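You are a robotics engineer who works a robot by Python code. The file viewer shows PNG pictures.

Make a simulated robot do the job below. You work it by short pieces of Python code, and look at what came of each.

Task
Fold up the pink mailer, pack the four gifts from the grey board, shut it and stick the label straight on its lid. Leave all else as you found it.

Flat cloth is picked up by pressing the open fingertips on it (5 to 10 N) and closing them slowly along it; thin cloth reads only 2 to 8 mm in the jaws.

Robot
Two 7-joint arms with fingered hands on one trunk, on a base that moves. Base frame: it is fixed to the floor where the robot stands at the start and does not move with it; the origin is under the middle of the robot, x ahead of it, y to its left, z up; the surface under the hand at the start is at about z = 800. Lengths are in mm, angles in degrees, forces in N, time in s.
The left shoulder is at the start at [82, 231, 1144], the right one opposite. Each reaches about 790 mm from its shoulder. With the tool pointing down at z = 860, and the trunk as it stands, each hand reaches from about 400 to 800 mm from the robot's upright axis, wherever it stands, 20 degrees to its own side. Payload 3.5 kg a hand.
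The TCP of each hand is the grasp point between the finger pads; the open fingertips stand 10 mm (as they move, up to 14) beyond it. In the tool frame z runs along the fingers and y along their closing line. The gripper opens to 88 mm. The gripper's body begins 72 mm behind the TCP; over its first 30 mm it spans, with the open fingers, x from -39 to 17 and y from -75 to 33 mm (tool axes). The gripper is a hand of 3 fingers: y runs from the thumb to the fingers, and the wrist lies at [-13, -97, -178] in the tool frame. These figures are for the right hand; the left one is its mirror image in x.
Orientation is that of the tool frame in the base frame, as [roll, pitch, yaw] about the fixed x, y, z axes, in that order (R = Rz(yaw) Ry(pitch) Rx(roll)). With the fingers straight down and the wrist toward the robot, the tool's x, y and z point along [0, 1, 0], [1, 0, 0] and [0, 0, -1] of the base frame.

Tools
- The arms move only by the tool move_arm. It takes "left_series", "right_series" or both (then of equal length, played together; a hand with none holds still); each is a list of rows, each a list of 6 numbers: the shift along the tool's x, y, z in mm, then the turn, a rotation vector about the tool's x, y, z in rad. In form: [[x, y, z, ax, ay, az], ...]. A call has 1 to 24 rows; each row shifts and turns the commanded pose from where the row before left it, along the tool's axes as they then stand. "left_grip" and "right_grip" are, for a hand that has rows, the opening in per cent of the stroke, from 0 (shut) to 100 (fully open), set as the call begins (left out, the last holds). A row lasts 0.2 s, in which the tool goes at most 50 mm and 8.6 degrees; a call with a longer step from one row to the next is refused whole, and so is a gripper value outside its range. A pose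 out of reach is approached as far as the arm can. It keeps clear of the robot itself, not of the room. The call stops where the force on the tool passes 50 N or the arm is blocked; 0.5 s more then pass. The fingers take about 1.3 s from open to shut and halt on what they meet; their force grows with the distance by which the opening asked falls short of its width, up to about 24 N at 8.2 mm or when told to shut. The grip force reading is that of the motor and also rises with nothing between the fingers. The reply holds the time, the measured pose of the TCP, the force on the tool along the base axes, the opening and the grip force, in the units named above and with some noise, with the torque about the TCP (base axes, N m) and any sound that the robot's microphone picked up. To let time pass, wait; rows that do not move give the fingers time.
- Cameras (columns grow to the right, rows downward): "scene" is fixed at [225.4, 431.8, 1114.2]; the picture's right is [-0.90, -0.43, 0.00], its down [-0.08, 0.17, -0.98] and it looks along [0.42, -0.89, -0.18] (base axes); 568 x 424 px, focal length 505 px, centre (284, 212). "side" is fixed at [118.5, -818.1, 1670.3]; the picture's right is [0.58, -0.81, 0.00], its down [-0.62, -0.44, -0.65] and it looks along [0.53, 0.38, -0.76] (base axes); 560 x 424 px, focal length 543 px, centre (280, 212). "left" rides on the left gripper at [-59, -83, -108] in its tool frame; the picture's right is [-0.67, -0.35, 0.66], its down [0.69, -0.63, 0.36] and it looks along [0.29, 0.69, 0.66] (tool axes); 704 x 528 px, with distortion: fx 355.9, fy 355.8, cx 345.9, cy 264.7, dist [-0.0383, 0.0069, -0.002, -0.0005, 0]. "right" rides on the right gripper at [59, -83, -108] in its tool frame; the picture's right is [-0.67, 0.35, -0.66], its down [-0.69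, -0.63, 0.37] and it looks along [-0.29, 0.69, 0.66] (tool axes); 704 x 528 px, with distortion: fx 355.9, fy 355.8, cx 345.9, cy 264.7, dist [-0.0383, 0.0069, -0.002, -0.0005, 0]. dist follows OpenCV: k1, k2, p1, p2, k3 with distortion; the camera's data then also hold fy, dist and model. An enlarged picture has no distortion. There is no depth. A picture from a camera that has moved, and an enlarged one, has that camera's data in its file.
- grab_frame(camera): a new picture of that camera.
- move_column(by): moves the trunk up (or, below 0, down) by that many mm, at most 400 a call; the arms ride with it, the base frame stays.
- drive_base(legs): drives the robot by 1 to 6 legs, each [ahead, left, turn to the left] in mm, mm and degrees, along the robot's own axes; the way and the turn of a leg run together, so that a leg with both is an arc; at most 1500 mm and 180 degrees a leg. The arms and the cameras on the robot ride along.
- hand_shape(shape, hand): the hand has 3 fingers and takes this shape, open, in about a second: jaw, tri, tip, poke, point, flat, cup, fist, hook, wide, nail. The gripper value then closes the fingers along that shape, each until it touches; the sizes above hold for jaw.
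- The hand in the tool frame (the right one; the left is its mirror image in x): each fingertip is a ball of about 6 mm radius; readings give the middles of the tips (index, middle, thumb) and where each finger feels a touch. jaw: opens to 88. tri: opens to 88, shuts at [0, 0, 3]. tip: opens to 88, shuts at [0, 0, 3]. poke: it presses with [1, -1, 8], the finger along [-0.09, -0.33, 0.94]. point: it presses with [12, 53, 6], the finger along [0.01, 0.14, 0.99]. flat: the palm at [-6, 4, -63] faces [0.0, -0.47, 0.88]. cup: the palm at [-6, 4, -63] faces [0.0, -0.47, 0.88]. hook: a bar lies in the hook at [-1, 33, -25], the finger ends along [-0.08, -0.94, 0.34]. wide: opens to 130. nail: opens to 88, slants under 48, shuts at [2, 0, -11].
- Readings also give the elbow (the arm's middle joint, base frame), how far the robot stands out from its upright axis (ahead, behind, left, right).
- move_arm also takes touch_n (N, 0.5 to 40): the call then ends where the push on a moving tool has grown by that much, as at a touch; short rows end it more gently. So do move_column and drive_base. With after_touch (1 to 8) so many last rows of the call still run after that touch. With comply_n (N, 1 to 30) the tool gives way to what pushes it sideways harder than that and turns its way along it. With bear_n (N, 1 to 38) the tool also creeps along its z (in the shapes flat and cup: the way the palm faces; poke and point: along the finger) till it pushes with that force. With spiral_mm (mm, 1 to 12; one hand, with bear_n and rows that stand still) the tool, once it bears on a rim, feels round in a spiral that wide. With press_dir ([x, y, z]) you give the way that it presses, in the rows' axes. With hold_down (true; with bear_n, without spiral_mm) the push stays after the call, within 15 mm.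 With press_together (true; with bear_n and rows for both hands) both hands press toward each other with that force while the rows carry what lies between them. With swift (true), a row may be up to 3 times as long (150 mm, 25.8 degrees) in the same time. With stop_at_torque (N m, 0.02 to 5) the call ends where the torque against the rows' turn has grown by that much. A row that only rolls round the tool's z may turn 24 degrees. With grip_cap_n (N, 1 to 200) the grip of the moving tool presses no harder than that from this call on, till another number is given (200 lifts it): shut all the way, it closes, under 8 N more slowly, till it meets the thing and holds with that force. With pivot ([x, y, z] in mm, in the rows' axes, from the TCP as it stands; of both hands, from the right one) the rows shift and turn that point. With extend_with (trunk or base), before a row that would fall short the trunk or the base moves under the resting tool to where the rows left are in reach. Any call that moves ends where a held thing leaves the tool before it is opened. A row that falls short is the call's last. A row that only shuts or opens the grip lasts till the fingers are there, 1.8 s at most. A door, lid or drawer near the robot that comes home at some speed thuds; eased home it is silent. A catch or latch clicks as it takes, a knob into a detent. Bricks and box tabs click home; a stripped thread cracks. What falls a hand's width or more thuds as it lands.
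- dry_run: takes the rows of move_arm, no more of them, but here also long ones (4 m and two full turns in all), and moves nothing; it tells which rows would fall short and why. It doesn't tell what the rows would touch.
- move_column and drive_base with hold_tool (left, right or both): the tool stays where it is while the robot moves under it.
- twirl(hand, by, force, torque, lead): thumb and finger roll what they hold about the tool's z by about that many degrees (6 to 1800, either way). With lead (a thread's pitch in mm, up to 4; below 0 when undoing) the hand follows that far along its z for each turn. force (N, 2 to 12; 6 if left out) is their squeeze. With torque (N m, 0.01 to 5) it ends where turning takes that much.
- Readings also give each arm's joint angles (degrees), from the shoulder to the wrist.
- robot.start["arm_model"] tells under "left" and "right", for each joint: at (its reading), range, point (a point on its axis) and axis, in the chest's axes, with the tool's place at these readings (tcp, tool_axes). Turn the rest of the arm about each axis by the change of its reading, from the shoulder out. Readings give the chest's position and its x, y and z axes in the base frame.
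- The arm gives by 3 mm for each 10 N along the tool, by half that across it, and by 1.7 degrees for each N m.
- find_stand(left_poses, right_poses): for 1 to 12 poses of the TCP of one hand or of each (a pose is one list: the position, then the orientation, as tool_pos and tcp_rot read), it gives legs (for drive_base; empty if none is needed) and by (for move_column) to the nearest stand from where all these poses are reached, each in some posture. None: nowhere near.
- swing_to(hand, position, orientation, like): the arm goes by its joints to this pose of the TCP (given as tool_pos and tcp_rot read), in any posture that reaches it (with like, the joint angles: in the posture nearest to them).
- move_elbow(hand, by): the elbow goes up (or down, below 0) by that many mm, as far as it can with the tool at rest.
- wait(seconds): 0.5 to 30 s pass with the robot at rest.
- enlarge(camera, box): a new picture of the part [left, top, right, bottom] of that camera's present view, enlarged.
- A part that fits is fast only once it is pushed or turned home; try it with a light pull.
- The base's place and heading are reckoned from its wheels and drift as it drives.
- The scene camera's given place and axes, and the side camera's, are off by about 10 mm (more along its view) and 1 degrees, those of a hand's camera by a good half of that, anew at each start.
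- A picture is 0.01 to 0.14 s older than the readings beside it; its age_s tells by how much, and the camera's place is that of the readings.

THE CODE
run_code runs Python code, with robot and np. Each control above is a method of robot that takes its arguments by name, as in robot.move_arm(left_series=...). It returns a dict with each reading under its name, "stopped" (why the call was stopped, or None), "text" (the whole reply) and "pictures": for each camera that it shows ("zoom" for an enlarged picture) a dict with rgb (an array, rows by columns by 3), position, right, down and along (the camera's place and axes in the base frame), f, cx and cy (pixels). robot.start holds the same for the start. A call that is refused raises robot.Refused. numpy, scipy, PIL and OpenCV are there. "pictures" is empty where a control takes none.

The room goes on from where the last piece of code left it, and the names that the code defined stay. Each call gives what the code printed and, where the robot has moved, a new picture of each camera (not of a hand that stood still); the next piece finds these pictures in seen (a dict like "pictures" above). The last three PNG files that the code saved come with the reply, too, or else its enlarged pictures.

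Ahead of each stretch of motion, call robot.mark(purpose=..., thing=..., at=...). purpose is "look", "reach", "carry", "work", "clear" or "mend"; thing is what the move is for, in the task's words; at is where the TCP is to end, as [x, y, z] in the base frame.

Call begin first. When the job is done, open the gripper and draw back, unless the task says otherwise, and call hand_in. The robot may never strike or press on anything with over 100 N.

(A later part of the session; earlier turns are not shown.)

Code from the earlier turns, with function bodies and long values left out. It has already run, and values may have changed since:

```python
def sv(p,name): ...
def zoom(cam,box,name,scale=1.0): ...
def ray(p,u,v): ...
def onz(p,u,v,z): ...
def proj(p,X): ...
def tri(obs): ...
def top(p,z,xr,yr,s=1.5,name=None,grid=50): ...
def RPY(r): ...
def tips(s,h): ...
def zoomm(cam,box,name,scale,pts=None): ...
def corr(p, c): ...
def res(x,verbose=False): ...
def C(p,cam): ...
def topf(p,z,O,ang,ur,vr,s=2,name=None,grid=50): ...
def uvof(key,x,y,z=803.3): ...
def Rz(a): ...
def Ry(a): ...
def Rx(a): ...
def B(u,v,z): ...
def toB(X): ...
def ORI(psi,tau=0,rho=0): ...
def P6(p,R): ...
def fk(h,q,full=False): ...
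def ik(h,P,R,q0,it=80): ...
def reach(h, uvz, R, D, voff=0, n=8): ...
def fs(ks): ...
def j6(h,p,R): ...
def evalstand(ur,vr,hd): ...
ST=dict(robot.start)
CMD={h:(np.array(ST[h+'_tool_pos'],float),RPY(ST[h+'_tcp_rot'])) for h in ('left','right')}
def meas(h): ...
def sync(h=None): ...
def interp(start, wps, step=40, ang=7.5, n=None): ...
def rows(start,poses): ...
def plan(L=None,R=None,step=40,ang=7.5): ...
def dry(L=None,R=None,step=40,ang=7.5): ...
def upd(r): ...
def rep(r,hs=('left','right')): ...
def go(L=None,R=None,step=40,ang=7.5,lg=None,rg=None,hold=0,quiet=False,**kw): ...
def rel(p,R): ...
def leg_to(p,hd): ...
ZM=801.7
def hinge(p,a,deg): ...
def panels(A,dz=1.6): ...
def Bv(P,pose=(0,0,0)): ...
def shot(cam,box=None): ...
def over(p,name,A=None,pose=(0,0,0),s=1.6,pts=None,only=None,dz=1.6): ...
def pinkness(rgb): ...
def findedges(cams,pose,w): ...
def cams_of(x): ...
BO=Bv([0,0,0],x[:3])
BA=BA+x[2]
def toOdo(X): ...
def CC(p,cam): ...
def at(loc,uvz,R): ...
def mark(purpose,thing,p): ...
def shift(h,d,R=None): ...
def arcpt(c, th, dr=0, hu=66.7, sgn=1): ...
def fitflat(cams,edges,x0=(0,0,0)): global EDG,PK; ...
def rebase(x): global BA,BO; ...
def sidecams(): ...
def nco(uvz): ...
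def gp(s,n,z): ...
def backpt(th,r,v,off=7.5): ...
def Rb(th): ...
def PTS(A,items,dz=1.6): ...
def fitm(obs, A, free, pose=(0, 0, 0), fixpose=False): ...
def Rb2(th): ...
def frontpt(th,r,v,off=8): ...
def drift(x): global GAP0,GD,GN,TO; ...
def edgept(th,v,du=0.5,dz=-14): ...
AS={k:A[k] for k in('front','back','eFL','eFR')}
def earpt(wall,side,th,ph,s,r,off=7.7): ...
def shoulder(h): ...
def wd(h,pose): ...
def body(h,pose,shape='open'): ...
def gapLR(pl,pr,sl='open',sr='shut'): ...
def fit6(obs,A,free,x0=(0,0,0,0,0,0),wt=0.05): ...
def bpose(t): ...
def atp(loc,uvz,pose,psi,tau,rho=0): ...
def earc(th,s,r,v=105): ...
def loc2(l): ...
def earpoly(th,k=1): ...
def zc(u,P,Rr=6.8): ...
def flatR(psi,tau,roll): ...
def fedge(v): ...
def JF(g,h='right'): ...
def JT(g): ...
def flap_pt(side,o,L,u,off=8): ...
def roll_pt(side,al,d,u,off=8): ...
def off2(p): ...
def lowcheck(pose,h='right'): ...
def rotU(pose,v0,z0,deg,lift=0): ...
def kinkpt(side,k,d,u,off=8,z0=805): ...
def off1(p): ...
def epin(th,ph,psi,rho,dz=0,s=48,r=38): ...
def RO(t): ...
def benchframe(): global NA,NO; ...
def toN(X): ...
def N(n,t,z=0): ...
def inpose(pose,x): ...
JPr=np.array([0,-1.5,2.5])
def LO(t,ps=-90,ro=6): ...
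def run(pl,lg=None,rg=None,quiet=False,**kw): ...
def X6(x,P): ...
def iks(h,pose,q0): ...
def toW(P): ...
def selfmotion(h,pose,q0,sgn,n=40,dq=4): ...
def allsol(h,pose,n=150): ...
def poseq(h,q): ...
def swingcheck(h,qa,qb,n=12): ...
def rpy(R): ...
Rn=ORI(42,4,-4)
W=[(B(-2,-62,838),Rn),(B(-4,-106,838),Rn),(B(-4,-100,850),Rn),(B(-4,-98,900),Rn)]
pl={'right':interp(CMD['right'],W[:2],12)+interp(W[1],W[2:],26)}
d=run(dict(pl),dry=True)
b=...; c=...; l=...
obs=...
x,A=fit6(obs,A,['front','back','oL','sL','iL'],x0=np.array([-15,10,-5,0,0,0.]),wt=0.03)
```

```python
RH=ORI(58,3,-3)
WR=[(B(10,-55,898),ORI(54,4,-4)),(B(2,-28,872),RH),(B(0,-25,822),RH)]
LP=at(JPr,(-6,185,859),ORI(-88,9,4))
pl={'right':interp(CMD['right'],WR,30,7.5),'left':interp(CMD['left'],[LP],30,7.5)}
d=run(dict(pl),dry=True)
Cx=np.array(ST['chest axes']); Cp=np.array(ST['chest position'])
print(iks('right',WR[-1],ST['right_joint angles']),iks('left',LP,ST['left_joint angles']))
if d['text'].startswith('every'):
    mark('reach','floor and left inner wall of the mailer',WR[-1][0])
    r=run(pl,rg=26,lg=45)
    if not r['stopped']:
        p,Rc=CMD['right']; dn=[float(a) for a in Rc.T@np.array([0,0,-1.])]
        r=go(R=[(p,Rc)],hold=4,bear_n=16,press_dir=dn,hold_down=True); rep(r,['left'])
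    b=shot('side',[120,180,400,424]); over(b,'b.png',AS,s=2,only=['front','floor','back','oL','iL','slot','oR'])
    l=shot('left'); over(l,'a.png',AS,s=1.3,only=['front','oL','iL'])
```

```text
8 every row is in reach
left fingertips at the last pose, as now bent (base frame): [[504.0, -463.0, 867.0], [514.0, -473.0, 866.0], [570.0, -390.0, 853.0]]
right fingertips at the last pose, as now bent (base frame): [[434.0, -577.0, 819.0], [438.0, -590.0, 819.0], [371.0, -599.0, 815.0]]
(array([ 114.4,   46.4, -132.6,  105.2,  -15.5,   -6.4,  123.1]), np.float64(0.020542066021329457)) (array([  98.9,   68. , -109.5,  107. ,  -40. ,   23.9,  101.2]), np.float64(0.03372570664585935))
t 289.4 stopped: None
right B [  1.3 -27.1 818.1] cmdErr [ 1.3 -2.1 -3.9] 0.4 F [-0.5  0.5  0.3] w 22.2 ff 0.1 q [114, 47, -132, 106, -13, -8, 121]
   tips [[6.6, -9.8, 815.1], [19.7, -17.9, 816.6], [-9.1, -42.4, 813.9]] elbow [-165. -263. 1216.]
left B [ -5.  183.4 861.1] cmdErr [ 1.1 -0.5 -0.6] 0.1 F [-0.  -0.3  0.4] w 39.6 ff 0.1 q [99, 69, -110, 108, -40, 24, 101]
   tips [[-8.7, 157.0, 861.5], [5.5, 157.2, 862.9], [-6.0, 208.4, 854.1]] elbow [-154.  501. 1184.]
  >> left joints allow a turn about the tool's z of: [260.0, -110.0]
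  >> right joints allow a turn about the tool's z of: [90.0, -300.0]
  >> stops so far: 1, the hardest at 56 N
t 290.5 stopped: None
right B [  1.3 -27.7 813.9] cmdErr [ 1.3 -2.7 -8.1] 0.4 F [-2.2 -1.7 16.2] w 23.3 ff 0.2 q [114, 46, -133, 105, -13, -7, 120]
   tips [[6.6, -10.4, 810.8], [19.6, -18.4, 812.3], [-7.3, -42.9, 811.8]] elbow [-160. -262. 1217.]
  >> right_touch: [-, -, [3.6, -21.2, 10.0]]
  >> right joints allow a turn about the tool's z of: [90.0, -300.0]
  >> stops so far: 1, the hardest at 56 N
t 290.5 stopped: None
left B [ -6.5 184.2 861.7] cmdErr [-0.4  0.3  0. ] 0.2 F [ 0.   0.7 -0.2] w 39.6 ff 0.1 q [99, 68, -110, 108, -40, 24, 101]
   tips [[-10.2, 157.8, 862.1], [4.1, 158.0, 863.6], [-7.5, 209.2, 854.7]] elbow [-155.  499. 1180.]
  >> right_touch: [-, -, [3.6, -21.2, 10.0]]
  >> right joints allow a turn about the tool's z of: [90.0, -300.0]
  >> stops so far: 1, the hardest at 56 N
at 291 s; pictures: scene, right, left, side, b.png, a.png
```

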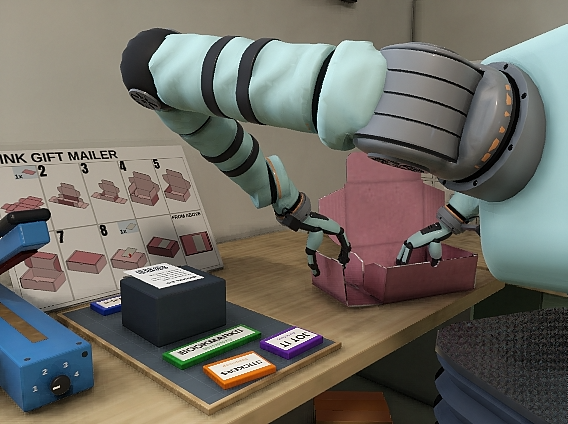

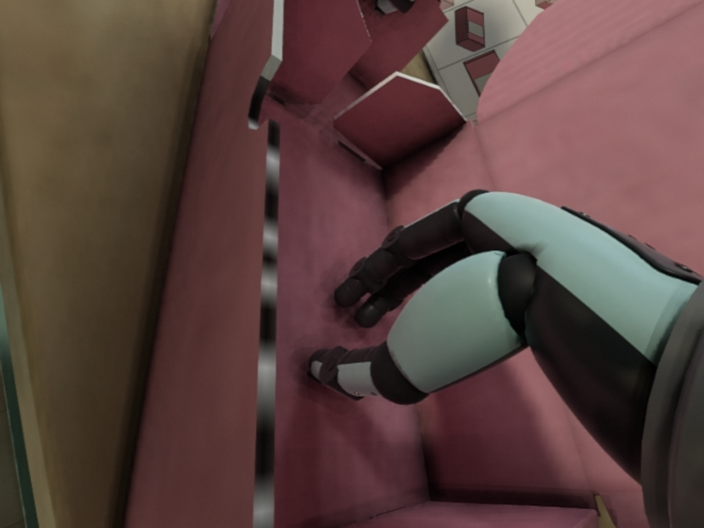

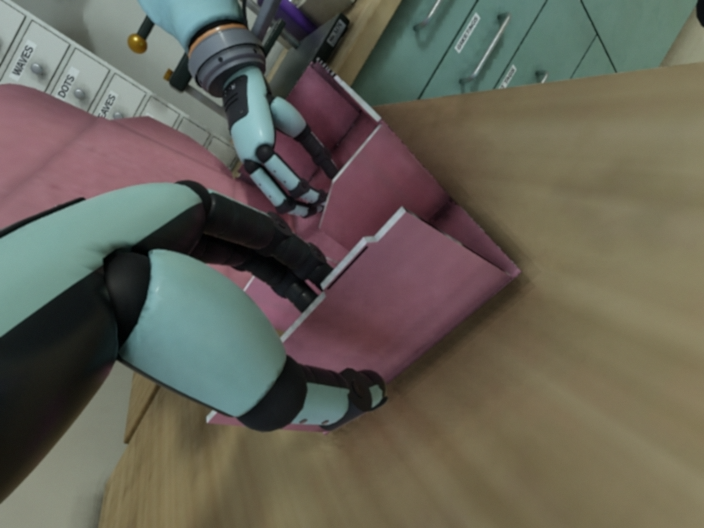

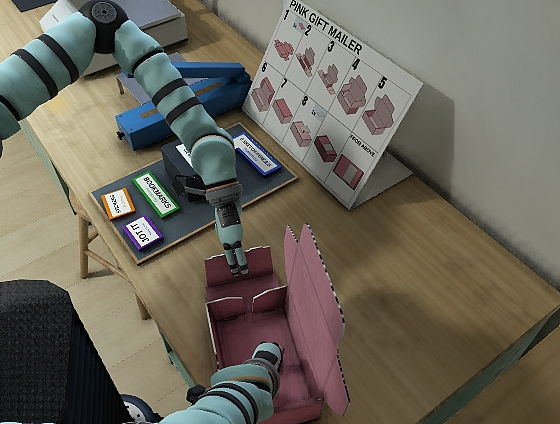

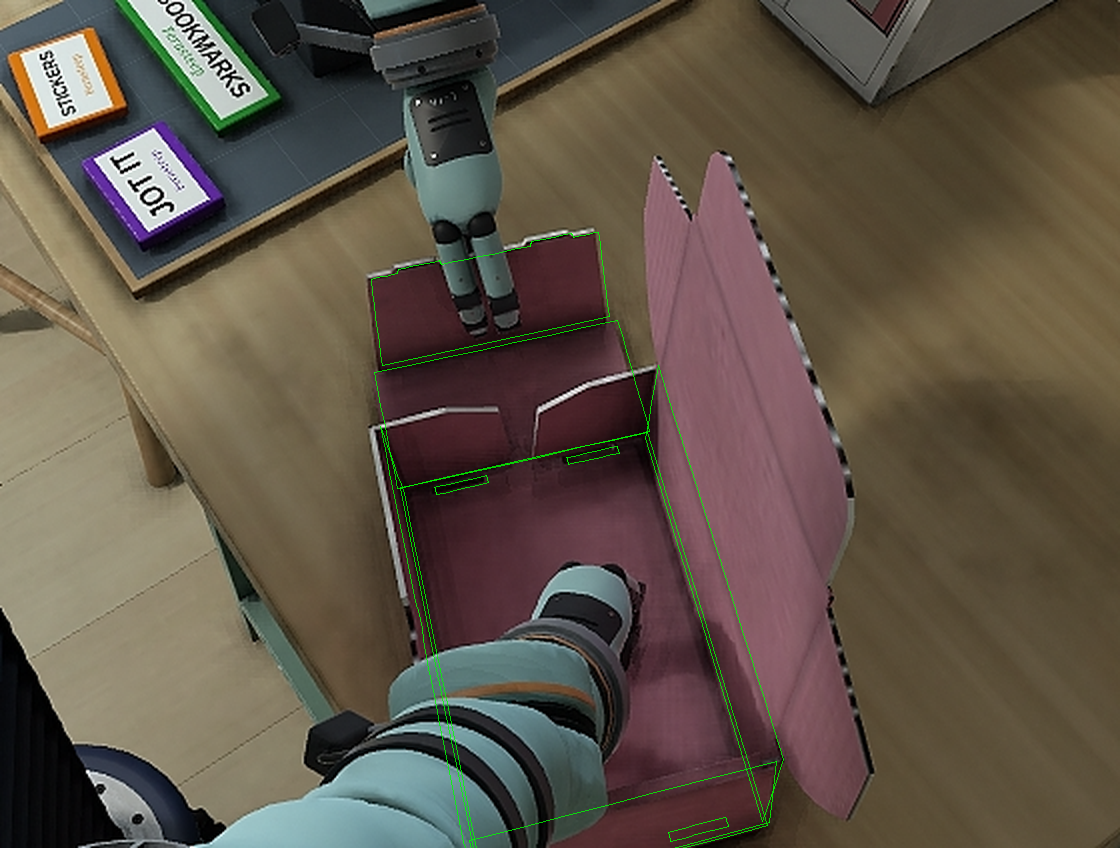

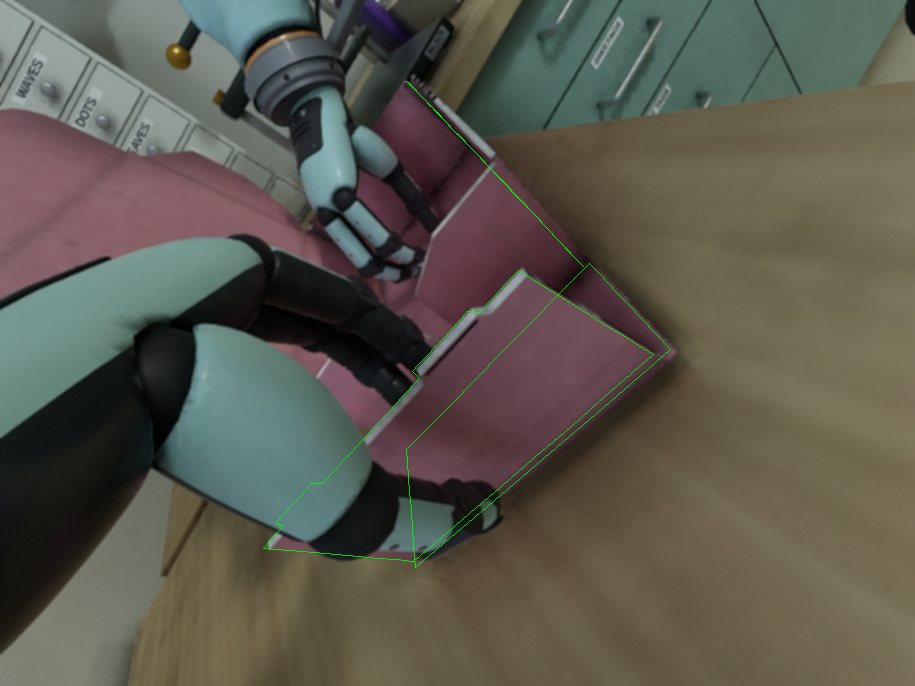

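```python
def yawabout(th,c):
    c=np.array([c[0],c[1],0.]); t=c-Rz(th)@c; return np.array([t[0],t[1],th])
def arcp(o,u=-6,r_=95.0,a0=31.3): 
    a=np.radians(o+a0); return (u,108+r_*np.cos(a),ZM+r_*np.sin(a))
LP=at(JPr,arcp(5),ORI(-88,9,4)); print(toB(LP[0]))
WL=[]
for o,th,t in ((14,2,7),(24,5,4),(34,8,0),(44,10,-4),(54,10,-9),(64,10,-14),(76,10,-19)):
    WL.append(inpose(at(JPr,arcp(o),ORI(-88,t,4)),yawabout(th,(-7,-43))))
d=dry(L=WL,step=14,ang=4)
print(gapLR(WL[-1],meas('right'),'shut','shut'))
if d['text'].startswith('every'):
    mark('work','left side wall of the mailer',WL[-1][0])
    r=go(L=[LP],lg=0,grip_cap_n=9)
    if not r['stopped'] and ST['left_gripper_width']<9:
        r=go(L=WL,step=14,ang=4,hold=2); rep(r,['right'])
    xq=yawabout(10,(-7,-43)); A=dict(AS); A.update(oL=76)
    b=shot('side',[120,180,400,424]); over(b,'b.png',A,pose=xq,s=2,only=['front','floor','back','oL','iL','slot','oR'])
    l=shot('left'); over(l,'a.png',A,pose=xq,s=1.3,only=['front','oL','iL'])
    a=shot('scene',[290,200,490,320]); over(a,'c.png',A,pose=xq,s=2,only=['front','oL','iL'])
```

```text
[ -6.1 183.5 860.6]
every row is in reach
left fingertips at the last pose, as now bent (base frame): [[436.0, -514.0, 882.0], [448.0, -521.0, 883.0], [465.0, -473.0, 900.0]]
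(38, (np.int64(7), np.int64(4)))
t 291.9 stopped: None
left B [ -6.4 183.2 860. ] cmdErr [-0.3 -0.3 -0.6] 0.2 F [-0.1  0.2  0.3] w 7.9 ff 0.1 q [99, 68, -110, 108, -40, 24, 101]
   tips [[-10.3, 171.8, 858.8], [2.7, 175.2, 858.5], [-7.0, 194.0, 854.5]] elbow [-155.  498. 1182.]
  >> right_touch: [-, -, [2.8, -20.8, 9.8]]
  >> left joints allow a turn about the tool's z of: [260.0, -110.0]
  >> stops so far: 1, the hardest at 56 N
t 295.8 stopped: None
left B [-27.2  75.4 896.7] cmdErr [-0.2 -0.4  2.4] 1.0 F [0.3 1.9 7.6] w 0.0 ff 8.9 q [138, 25, -139, 100, -33, 22, 144]
   tips [[-31.7, 68.3, 890.8], [-17.4, 73.6, 892.0], [-27.9, 84.1, 896.8]] elbow [-146.  258. 1315.]
  >> left_touch: [[-7.2, 13.0, -13.4], [8.8, 2.3, 2.1], [0.9, -6.2, 5.5]]
  >> right_touch: [-, -, [3.5, -20.4, 10.1]]
  >> left joints allow a turn about the tool's z of: [120.0, -10.0]
  >> stops so far: 1, the hardest at 56 N
t 295.8 stopped: None
right B [ -0.2 -27.6 813.2] cmdErr [-1.6  0.1 -0.7] 0.2 F [-6.7  0.8 14.4] w 23.6 ff 0.0 q [112, 45, -132, 104, -13, -7, 120]
   tips [[5.0, -10.3, 810.1], [18.1, -18.4, 811.5], [-8.9, -42.8, 811.1]] elbow [-160. -260. 1213.]
  >> left_touch: [[-7.2, 13.0, -13.4], [8.8, 2.3, 2.1], [0.9, -6.2, 5.5]]
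  >> right_touch: [-, -, [3.5, -20.4, 10.1]]
  >> left joints allow a turn about the tool's z of: [120.0, -10.0]
  >> stops so far: 1, the hardest at 56 N
at 296 s; pictures: scene, left, side, b.png, a.png, c.png
```

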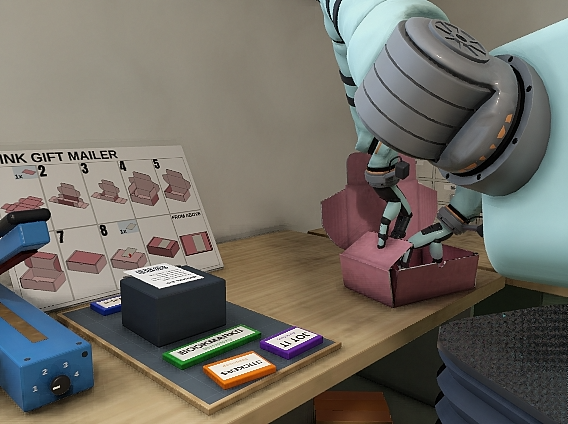

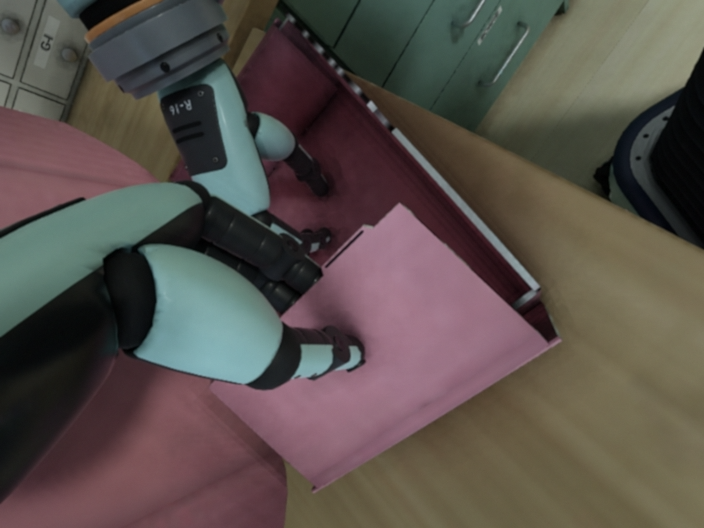

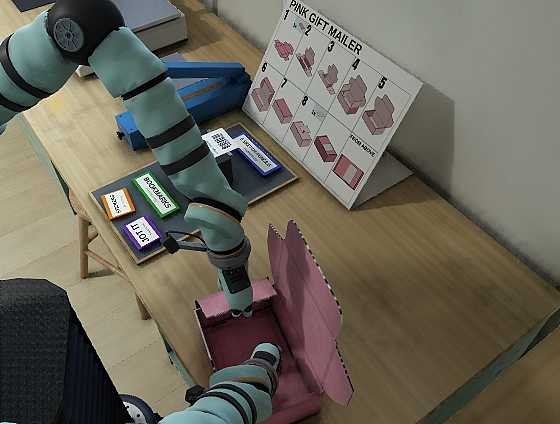

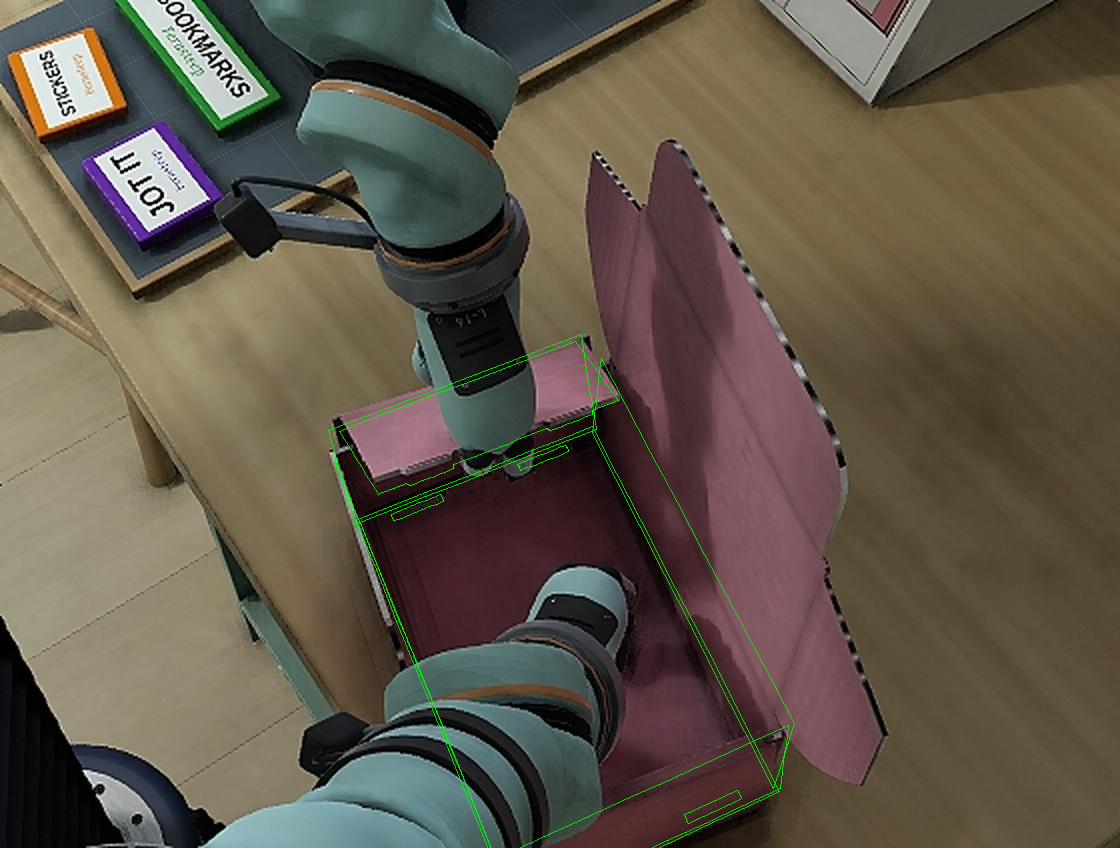

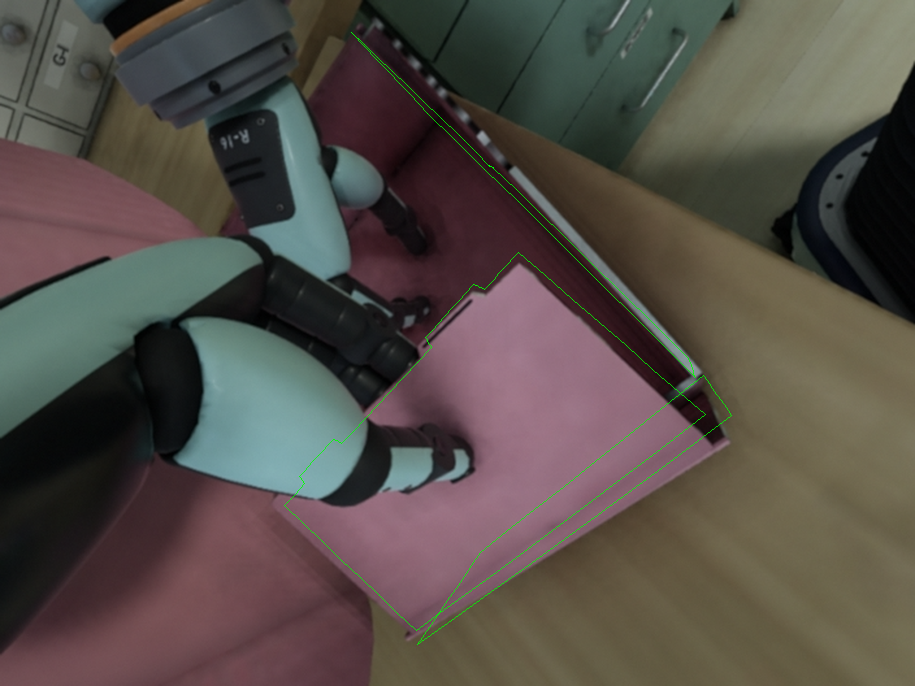

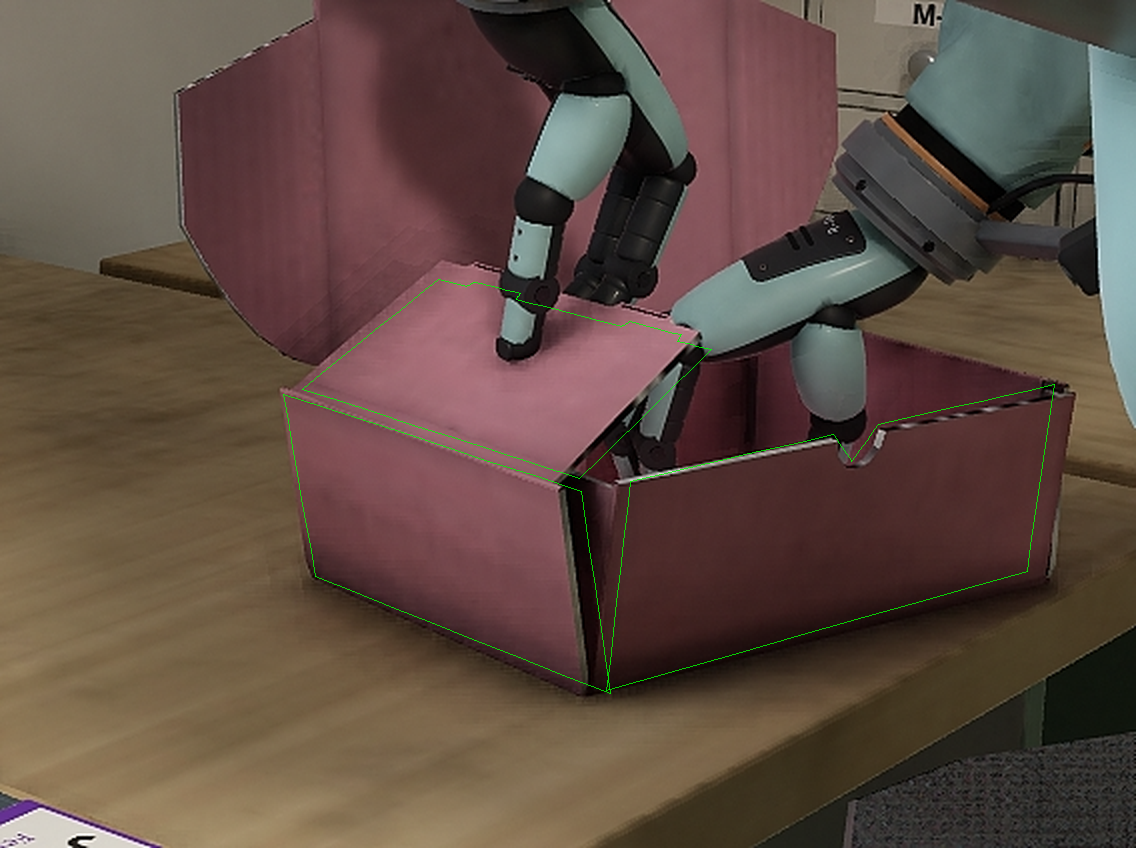

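```python
A=dict(AS); A.update(oL=78,sL=65,iL=5)
obs=[(a,2,[(('front',-135.3,105,-1),(618,484)),(('oR',-68,-177.3,-1),(1074,393)),(('oR',-68,-108,-1),(1054,579)),(('oL',-68,108,-1),(583,693)),(('oL',-68,177.3,-1),(559,487)),(('oL',68,177.3,-1),(280,389)),(('oL',68,108,-1),(310,575)),(('iL',-60.7,250.5,-1),(697,331)),(('iL',60.7,250.5,-1),(443,261))]),
(b,2,[(('front',-135.3,105,-1),(330,452)),(('back',135.5,105,0),(609,365)),(('oR',68,-177.3,-1),(782,742)),(('iL',-60.7,250.5,-1),(373,479)),(('oL',-68,177.3,-1),(333,419))]),
(l,1.3,[(('iL',-60.7,250.5,-1),(520,264)),(('oL',-68,177.3,-1),(730,442)),(('oL',68,177.3,-1),(408,639)),(('front',-135.3,105,-1),(703,374))])]
x,A=fit6(obs,A,['front','back','oL','sL','iL'],x0=np.r_[xq,0,0,0],wt=0.03)
rebase(x[:3]); AS.update(A); print(toN(BO),BA-NA,toN(B(-68,-110,0)))
print(toB(CMD['left'][0]),toB(tips(ST,'left')),toB(tips(ST,'right')))
def LO(t,ps=-88,ro=3): return ORI(ps,t,ro)
WG=[(B(-3,v,z),LO(t)) for v,z,t in ((96,900,-11.5),(109,899,-4),(122,897,3.5),(134,893,11),(140,889,18.5),(143,885,26),(143,882,34),(141,879,42),(137,877,50))]
WG+=[at(JT(100),flap_pt(1,o,L_,-1),LO(t)) for o,L_,t in ((43,58,57.5),(53,57,58),(64,56,58),(75,55,57),(85,54,55))]
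for P in WG[8:11]: print(toN(body('left',P,'open')[0][:3]).round(0).tolist())
d=run({'left':interp(CMD['left'],WG,40,8.3)},dry=True)
Cx=np.array(ST['chest axes']); Cp=np.array(ST['chest position']); q=np.array(ST['left_joint angles'])
for P in WG:
    q,e=iks('left',P,q); print(q.round(0),round(e,1),toN(toW(fk('left',q,True)[2][3])).round(0))
```

```text
pose [-10.57, 1.14, 6.65, 0.05, 0.09, 0.22] {'front': 85.0, 'back': 86.8, 'oL': 78.6, 'sL': 37.4, 'iL': 35.5} res [0.2, 2.5, 0.8, 1.1, 0.6, 0.7, 0.4, 0.4, 0.6, 0.6, 1.8, 2.8, 1.0, 0.5, 0.4, 0.4, 1.2, 0.6]
[ 580.1 -385.4    0. ] -14.498248714965573 [ 486.7 -474.9    0. ]
[ -7.7  76.1 894.3] [[-13.2  69.2 890.8]
 [  1.6  72.8 892. ]
 [ -7.6  84.4 896.8]] [[ 14.2 -13.1 810.1]
 [ 26.2 -22.7 811.5]
 [ -3.4 -43.8 811.1]]
[[577.0, -108.0, 881.0], [658.0, -59.0, 917.0], [641.0, -124.0, 915.0]]
[[578.0, -115.0, 865.0], [660.0, -62.0, 893.0], [643.0, -127.0, 900.0]]
[[577.0, -122.0, 871.0], [658.0, -68.0, 898.0], [642.0, -134.0, 906.0]]
14 every row is in reach
left fingertips at the last pose, as now bent (base frame): [[459.0, -489.0, 901.0], [473.0, -495.0, 899.0], [470.0, -484.0, 889.0]]
[ 132.   37. -135.  104.  -35.   18.  137.] 0.0 [ 575.  -41. 1302.]
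[ 128.   45. -133.  109.  -36.   12.  134.] 0.2 [ 595.    2. 1288.]
[ 121.   54. -127.  112.  -37.    9.  129.] 0.0 [ 613.   50. 1261.]
[ 109.   63. -118.  114.  -40.    8.  122.] 0.1 [ 622.  100. 1221.]
[  94.   69. -103.  115.  -41.   10.  114.] 0.2 [ 622.  143. 1171.]
[ 75.  71. -85. 114. -39.  14. 103.] 0.1 [ 612.  175. 1117.]
[ 58.  69. -68. 112. -36.  19.  90.] 0.1 [ 594.  196. 1063.]
[ 45.  64. -55. 109. -33.  25.  79.] 0.3 [ 573.  204. 1014.]
[ 37.  57. -47. 105. -31.  32.  68.] 0.2 [551. 202. 972.]
[ 32.  51. -41. 100. -29.  39.  60.] 0.1 [534. 192. 941.]
[ 33.  51. -41. 101. -29.  38.  61.] 0.2 [536. 188. 941.]
[ 34.  50. -42. 102. -29.  36.  62.] 0.3 [540. 183. 942.]
[ 36.  50. -44. 102. -29.  33.  65.] 0.0 [547. 177. 946.]
[ 39.  51. -46. 103. -30.  29.  68.] 0.0 [556. 171. 954.]
at 296 s; pictures: scene, side
```

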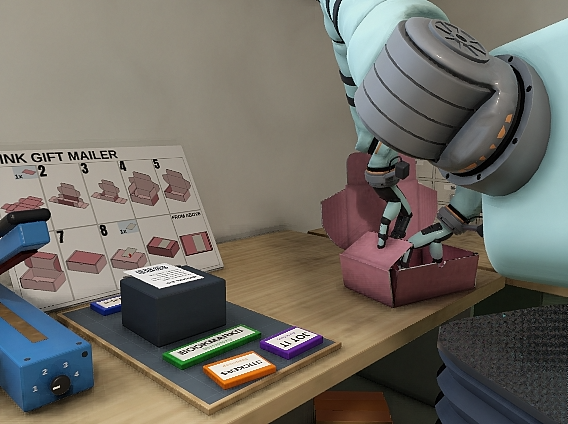

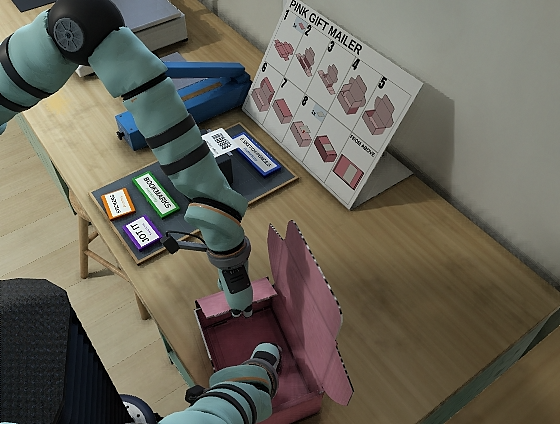

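```python
WG=[(B(-3,v,z),LO(t,ps)) for v,z,t,ps in ((96,900,-11.5,-88),(109,899,-4,-88),(122,897,3.5,-88),(134,893,11,-87),(140,889,18.5,-86),(143,885,26,-85),(143,883,34,-84),(141,880,42,-84),(138,878,50,-84))]
mark('reach','left outer wall of the mailer',WG[-1][0])
r=run({'left':interp(CMD['left'],WG,40,8.3)},lg=100,grip_cap_n=200); rep(r,['right'])
A=dict(AS); A.update(oL=41,sL=40,iL=36)
l=shot('left'); over(l,'a.png',A,s=1.3,only=['front','oL','iL'])
b=shot('side',[120,180,400,424]); over(b,'b.png',A,s=2,only=['front','floor','back','oL','iL','slot','oR'])
```

```text
t 298.0 stopped: None
left B [ -2.9 137.6 877.1] cmdErr [ 0.1 -0.4 -0.9] 0.3 F [-0.5  1.1 -0.1] w 81.5 ff 0.0 q [32, 57, -42, 109, -37, 26, 76]
   tips [[-4.7, 104.1, 913.8], [10.1, 104.1, 914.1], [-6.8, 169.5, 837.7]] elbow [-188.  568.  960.]
  >> left_touch: [-, -, [0.2, -44.5, 4.8]]
  >> right_touch: [-, -, [0.8, -20.5, 10.5]]
  >> left joints allow a turn about the tool's z of: [220.0, -140.0]
  >> stops so far: 1, the hardest at 56 N
t 298.0 stopped: None
right B [ 11.7 -29.5 814.2] cmdErr [3.3 0.6 0.3] 0.2 F [ 1.7 -3.7 14.7] w 24.5 ff 0.0 q [112, 46, -132, 104, -13, -7, 120]
   tips [[18.9, -12.8, 811.1], [31.0, -22.3, 812.6], [2.3, -45.4, 810.9]] elbow [-181. -241. 1213.]
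  >> left_touch: [-, -, [0.2, -44.5, 4.8]]
  >> right_touch: [-, -, [0.8, -20.5, 10.5]]
  >> left joints allow a turn about the tool's z of: [220.0, -140.0]
  >> stops so far: 1, the hardest at 56 N
at 299 s; pictures: scene, right, left, side, a.png, b.png
```

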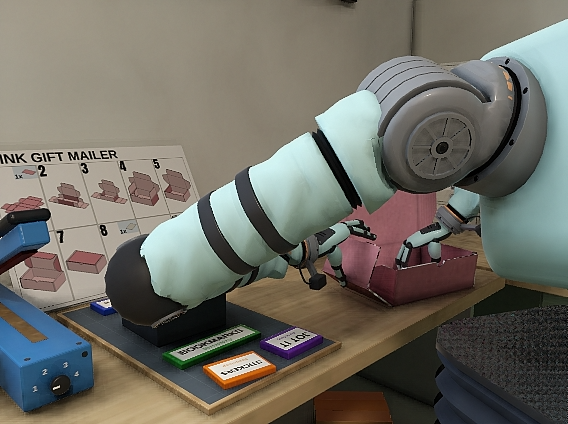

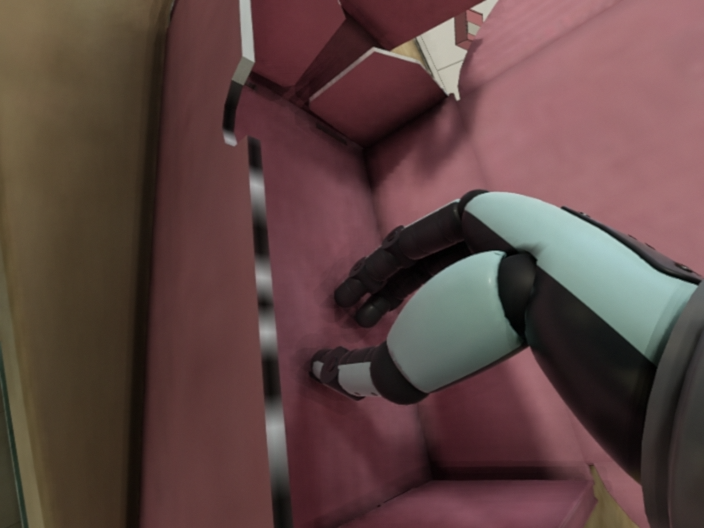

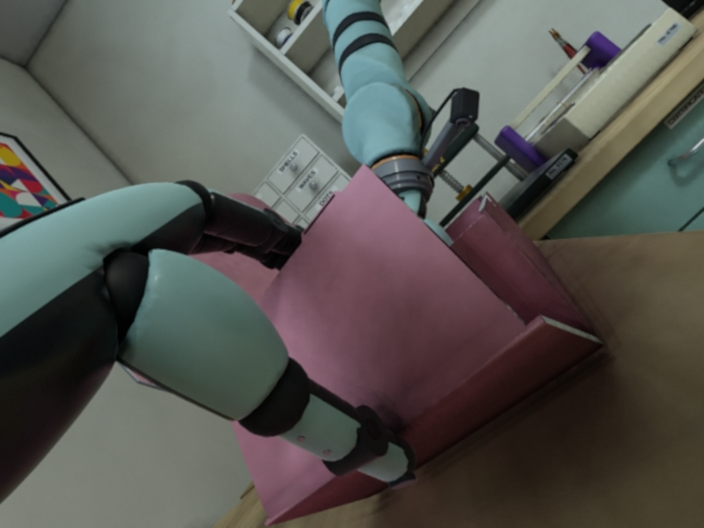

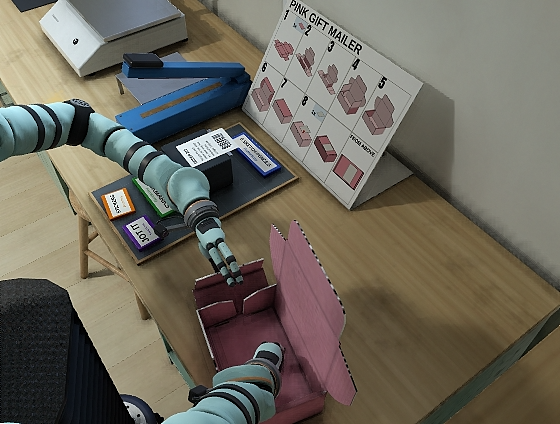

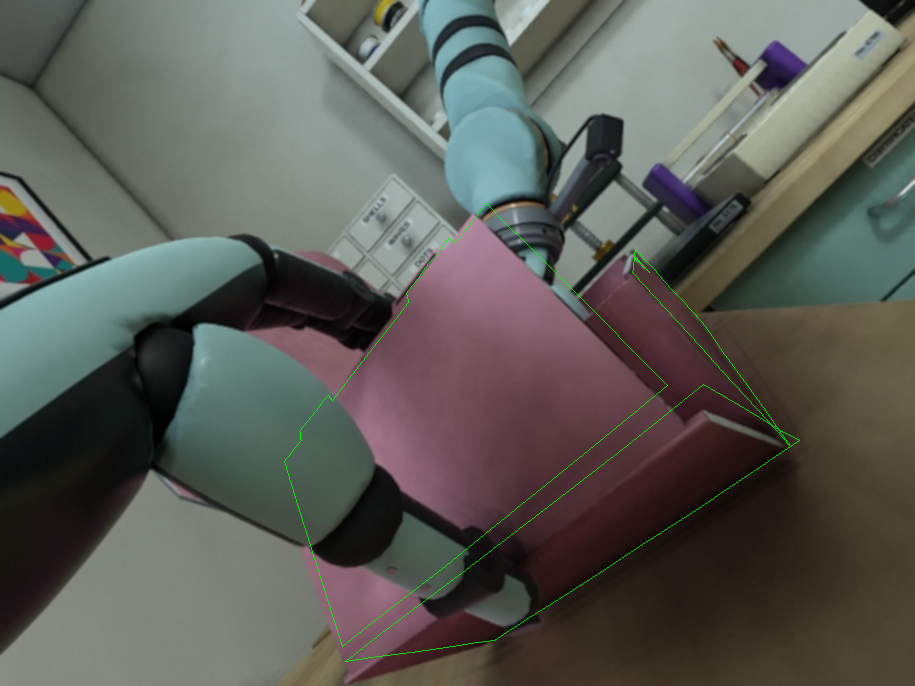

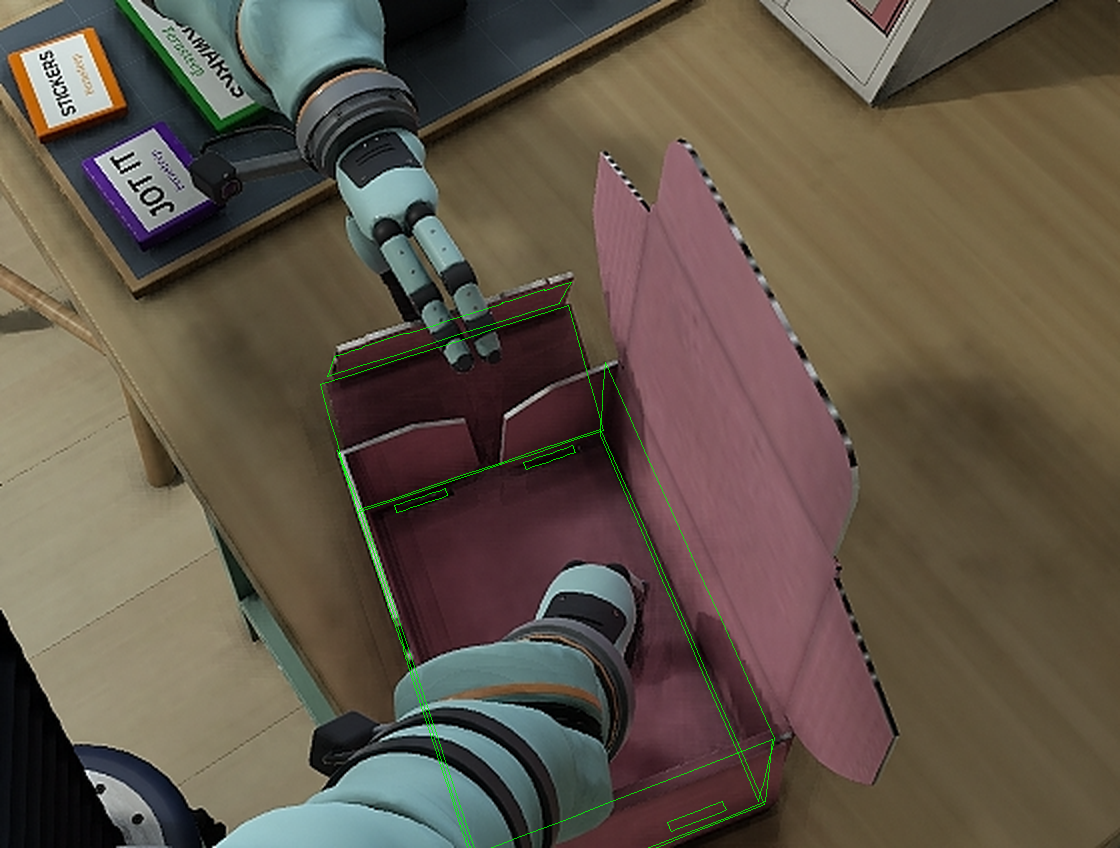

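```python
A=dict(AS); A.update(oL=35,sL=40,iL=36)
obs=[(b,2,[(('front',-135.3,105,-1),(339,451)),(('back',135.5,105,0),(616,362)),(('oR',68,-177.3,-1),(786,742)),(('iL',-60.7,250.5,0),(336,349)),(('iL',60.7,250.5,0),(573,275))]),
(l,1.3,[(('iL',-60.7,250.5,-1),(474,215)),(('oL',-68,177.3,-1),(702,414)),(('oL',68,177.3,-1),(345,683)),(('oL',-68,108,-1),(785,447)),(('front',-135.3,105,-1),(633,272))])]
x,A=fit6(obs,A,['front','oL','sL','iL'],wt=0.1)
rebase(x[:3]); AS.update(A); print(toB(tips(ST,'left')),PTS(A,[('iL',0,250.5,0),('oL',0,177.3,0)]))
o0=A['oL']; th=toB(tips(ST,'left'))[2]
WG=[at(JT(100),(th[0]+2,th[1]+2,th[2]-9),LO(53,-84)),at(JT(100),flap_pt(1,o0,57,-3,9),LO(56,-84))]
WG+=[at(JT(100),flap_pt(1,o,L_,-2),LO(t,ps)) for o,L_,t,ps in ((o0+10,57,58,-85),(54,57,59,-86),(64,56,58,-87),(75,55,57,-88),(85,54,55,-89))]
for P in WG[:3]: print(toB(P[0]+P[1]@JT(100)).round(1),toN(body('left',P,'open')[0][:3]).round(0).tolist())
```

```text
pose [3.67, -3.01, 0.11, -0.82, -0.03, 3.55] {'front': 85.1, 'oL': 37.8, 'sL': 15.0, 'iL': 64.2} res [0.4, 0.9, 0.1, 1.3, 0.5, 0.2, 1.2, 0.7, 1.3, 1.6]
[[ -8.2 107.1 913.8]
 [  6.7 107.1 914.1]
 [-10.1 172.6 837.7]] [[  0.  136.2 908.8]
 [  0.  162.8 844.2]]
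[ -8.1 174.6 828.7] [[570.0, -105.0, 867.0], [647.0, -48.0, 900.0], [635.0, -115.0, 901.0]]
[ -3.  158.6 829.5] [[571.0, -120.0, 862.0], [649.0, -61.0, 891.0], [637.0, -128.0, 897.0]]
[ -2.  152.2 838.6] [[573.0, -124.0, 867.0], [651.0, -66.0, 894.0], [638.0, -132.0, 902.0]]
at 299 s; pictures: none, as the robot has not moved
```

```python
rebase([-1,1.5,0]); o0=35; th=toB(tips(ST,'left'))[2]
WG=[at(JT(100),(th[0]+2,th[1]+1.5,th[2]-9),LO(53,-84)),at(JT(100),flap_pt(1,o0,57,-3,9),LO(56,-84))]
WG+=[at(JT(100),flap_pt(1,o,L_,-2),LO(t,ps)) for o,L_,t,ps in ((o0+10,57,58,-85),(55,57,59,-86),(65,56,58,-87),(75,55,57,-88),(84,54,55,-89))]
mark('work','left side wall of the mailer',WG[-1][0])
r=go(L=WG,step=11,ang=5); rep(r,['right'])
A=dict(AS); A.update(oL=80)
l=shot('left'); over(l,'a.png',A,s=1.3,only=['front','oL','iL'])
b=shot('side',[120,180,400,424]); over(b,'b.png',A,s=2,only=['front','floor','back','oL','iL','slot','oR'])
a=shot('scene',[290,200,490,320]); over(a,'c.png',A,s=2,only=['front','oL','iL'])
```

```text
t 302.1 stopped: None
left B [ -1.   93.7 897.2] cmdErr [ 0.7 -0.8  0.5] 0.1 F [-1.1  2.4 -1.6] w 80.6 ff 0.1 q [38, 49, -43, 104, -37, 31, 74]
   tips [[-5.6, 63.9, 936.6], [9.1, 62.7, 937.1], [-1.2, 122.2, 854.0]] elbow [-166.  530.  944.]
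  >> left_touch: [-, -, [1.0, -47.7, 4.7]]
  >> right_touch: [-, -, [4.8, -21.0, 8.2]]
  >> left joints allow a turn about the tool's z of: [230.0, -140.0]
  >> stops so far: 1, the hardest at 56 N
t 302.1 stopped: None
right B [  6.6 -28.  813.3] cmdErr [ 0.8  0.6 -0.6] 0.2 F [ 3.5 -1.7 15.6] w 25.6 ff 0.1 q [112, 46, -132, 104, -13, -6, 120]
   tips [[13.8, -11.3, 810.2], [25.8, -20.8, 811.7], [-7.0, -41.5, 810.0]] elbow [-184. -239. 1213.]
  >> left_touch: [-, -, [1.0, -47.7, 4.7]]
  >> right_touch: [-, -, [4.8, -21.0, 8.2]]
  >> left joints allow a turn about the tool's z of: [230.0, -140.0]
  >> stops so far: 1, the hardest at 56 N
at 304 s; pictures: scene, left, side, a.png, b.png, c.png
```

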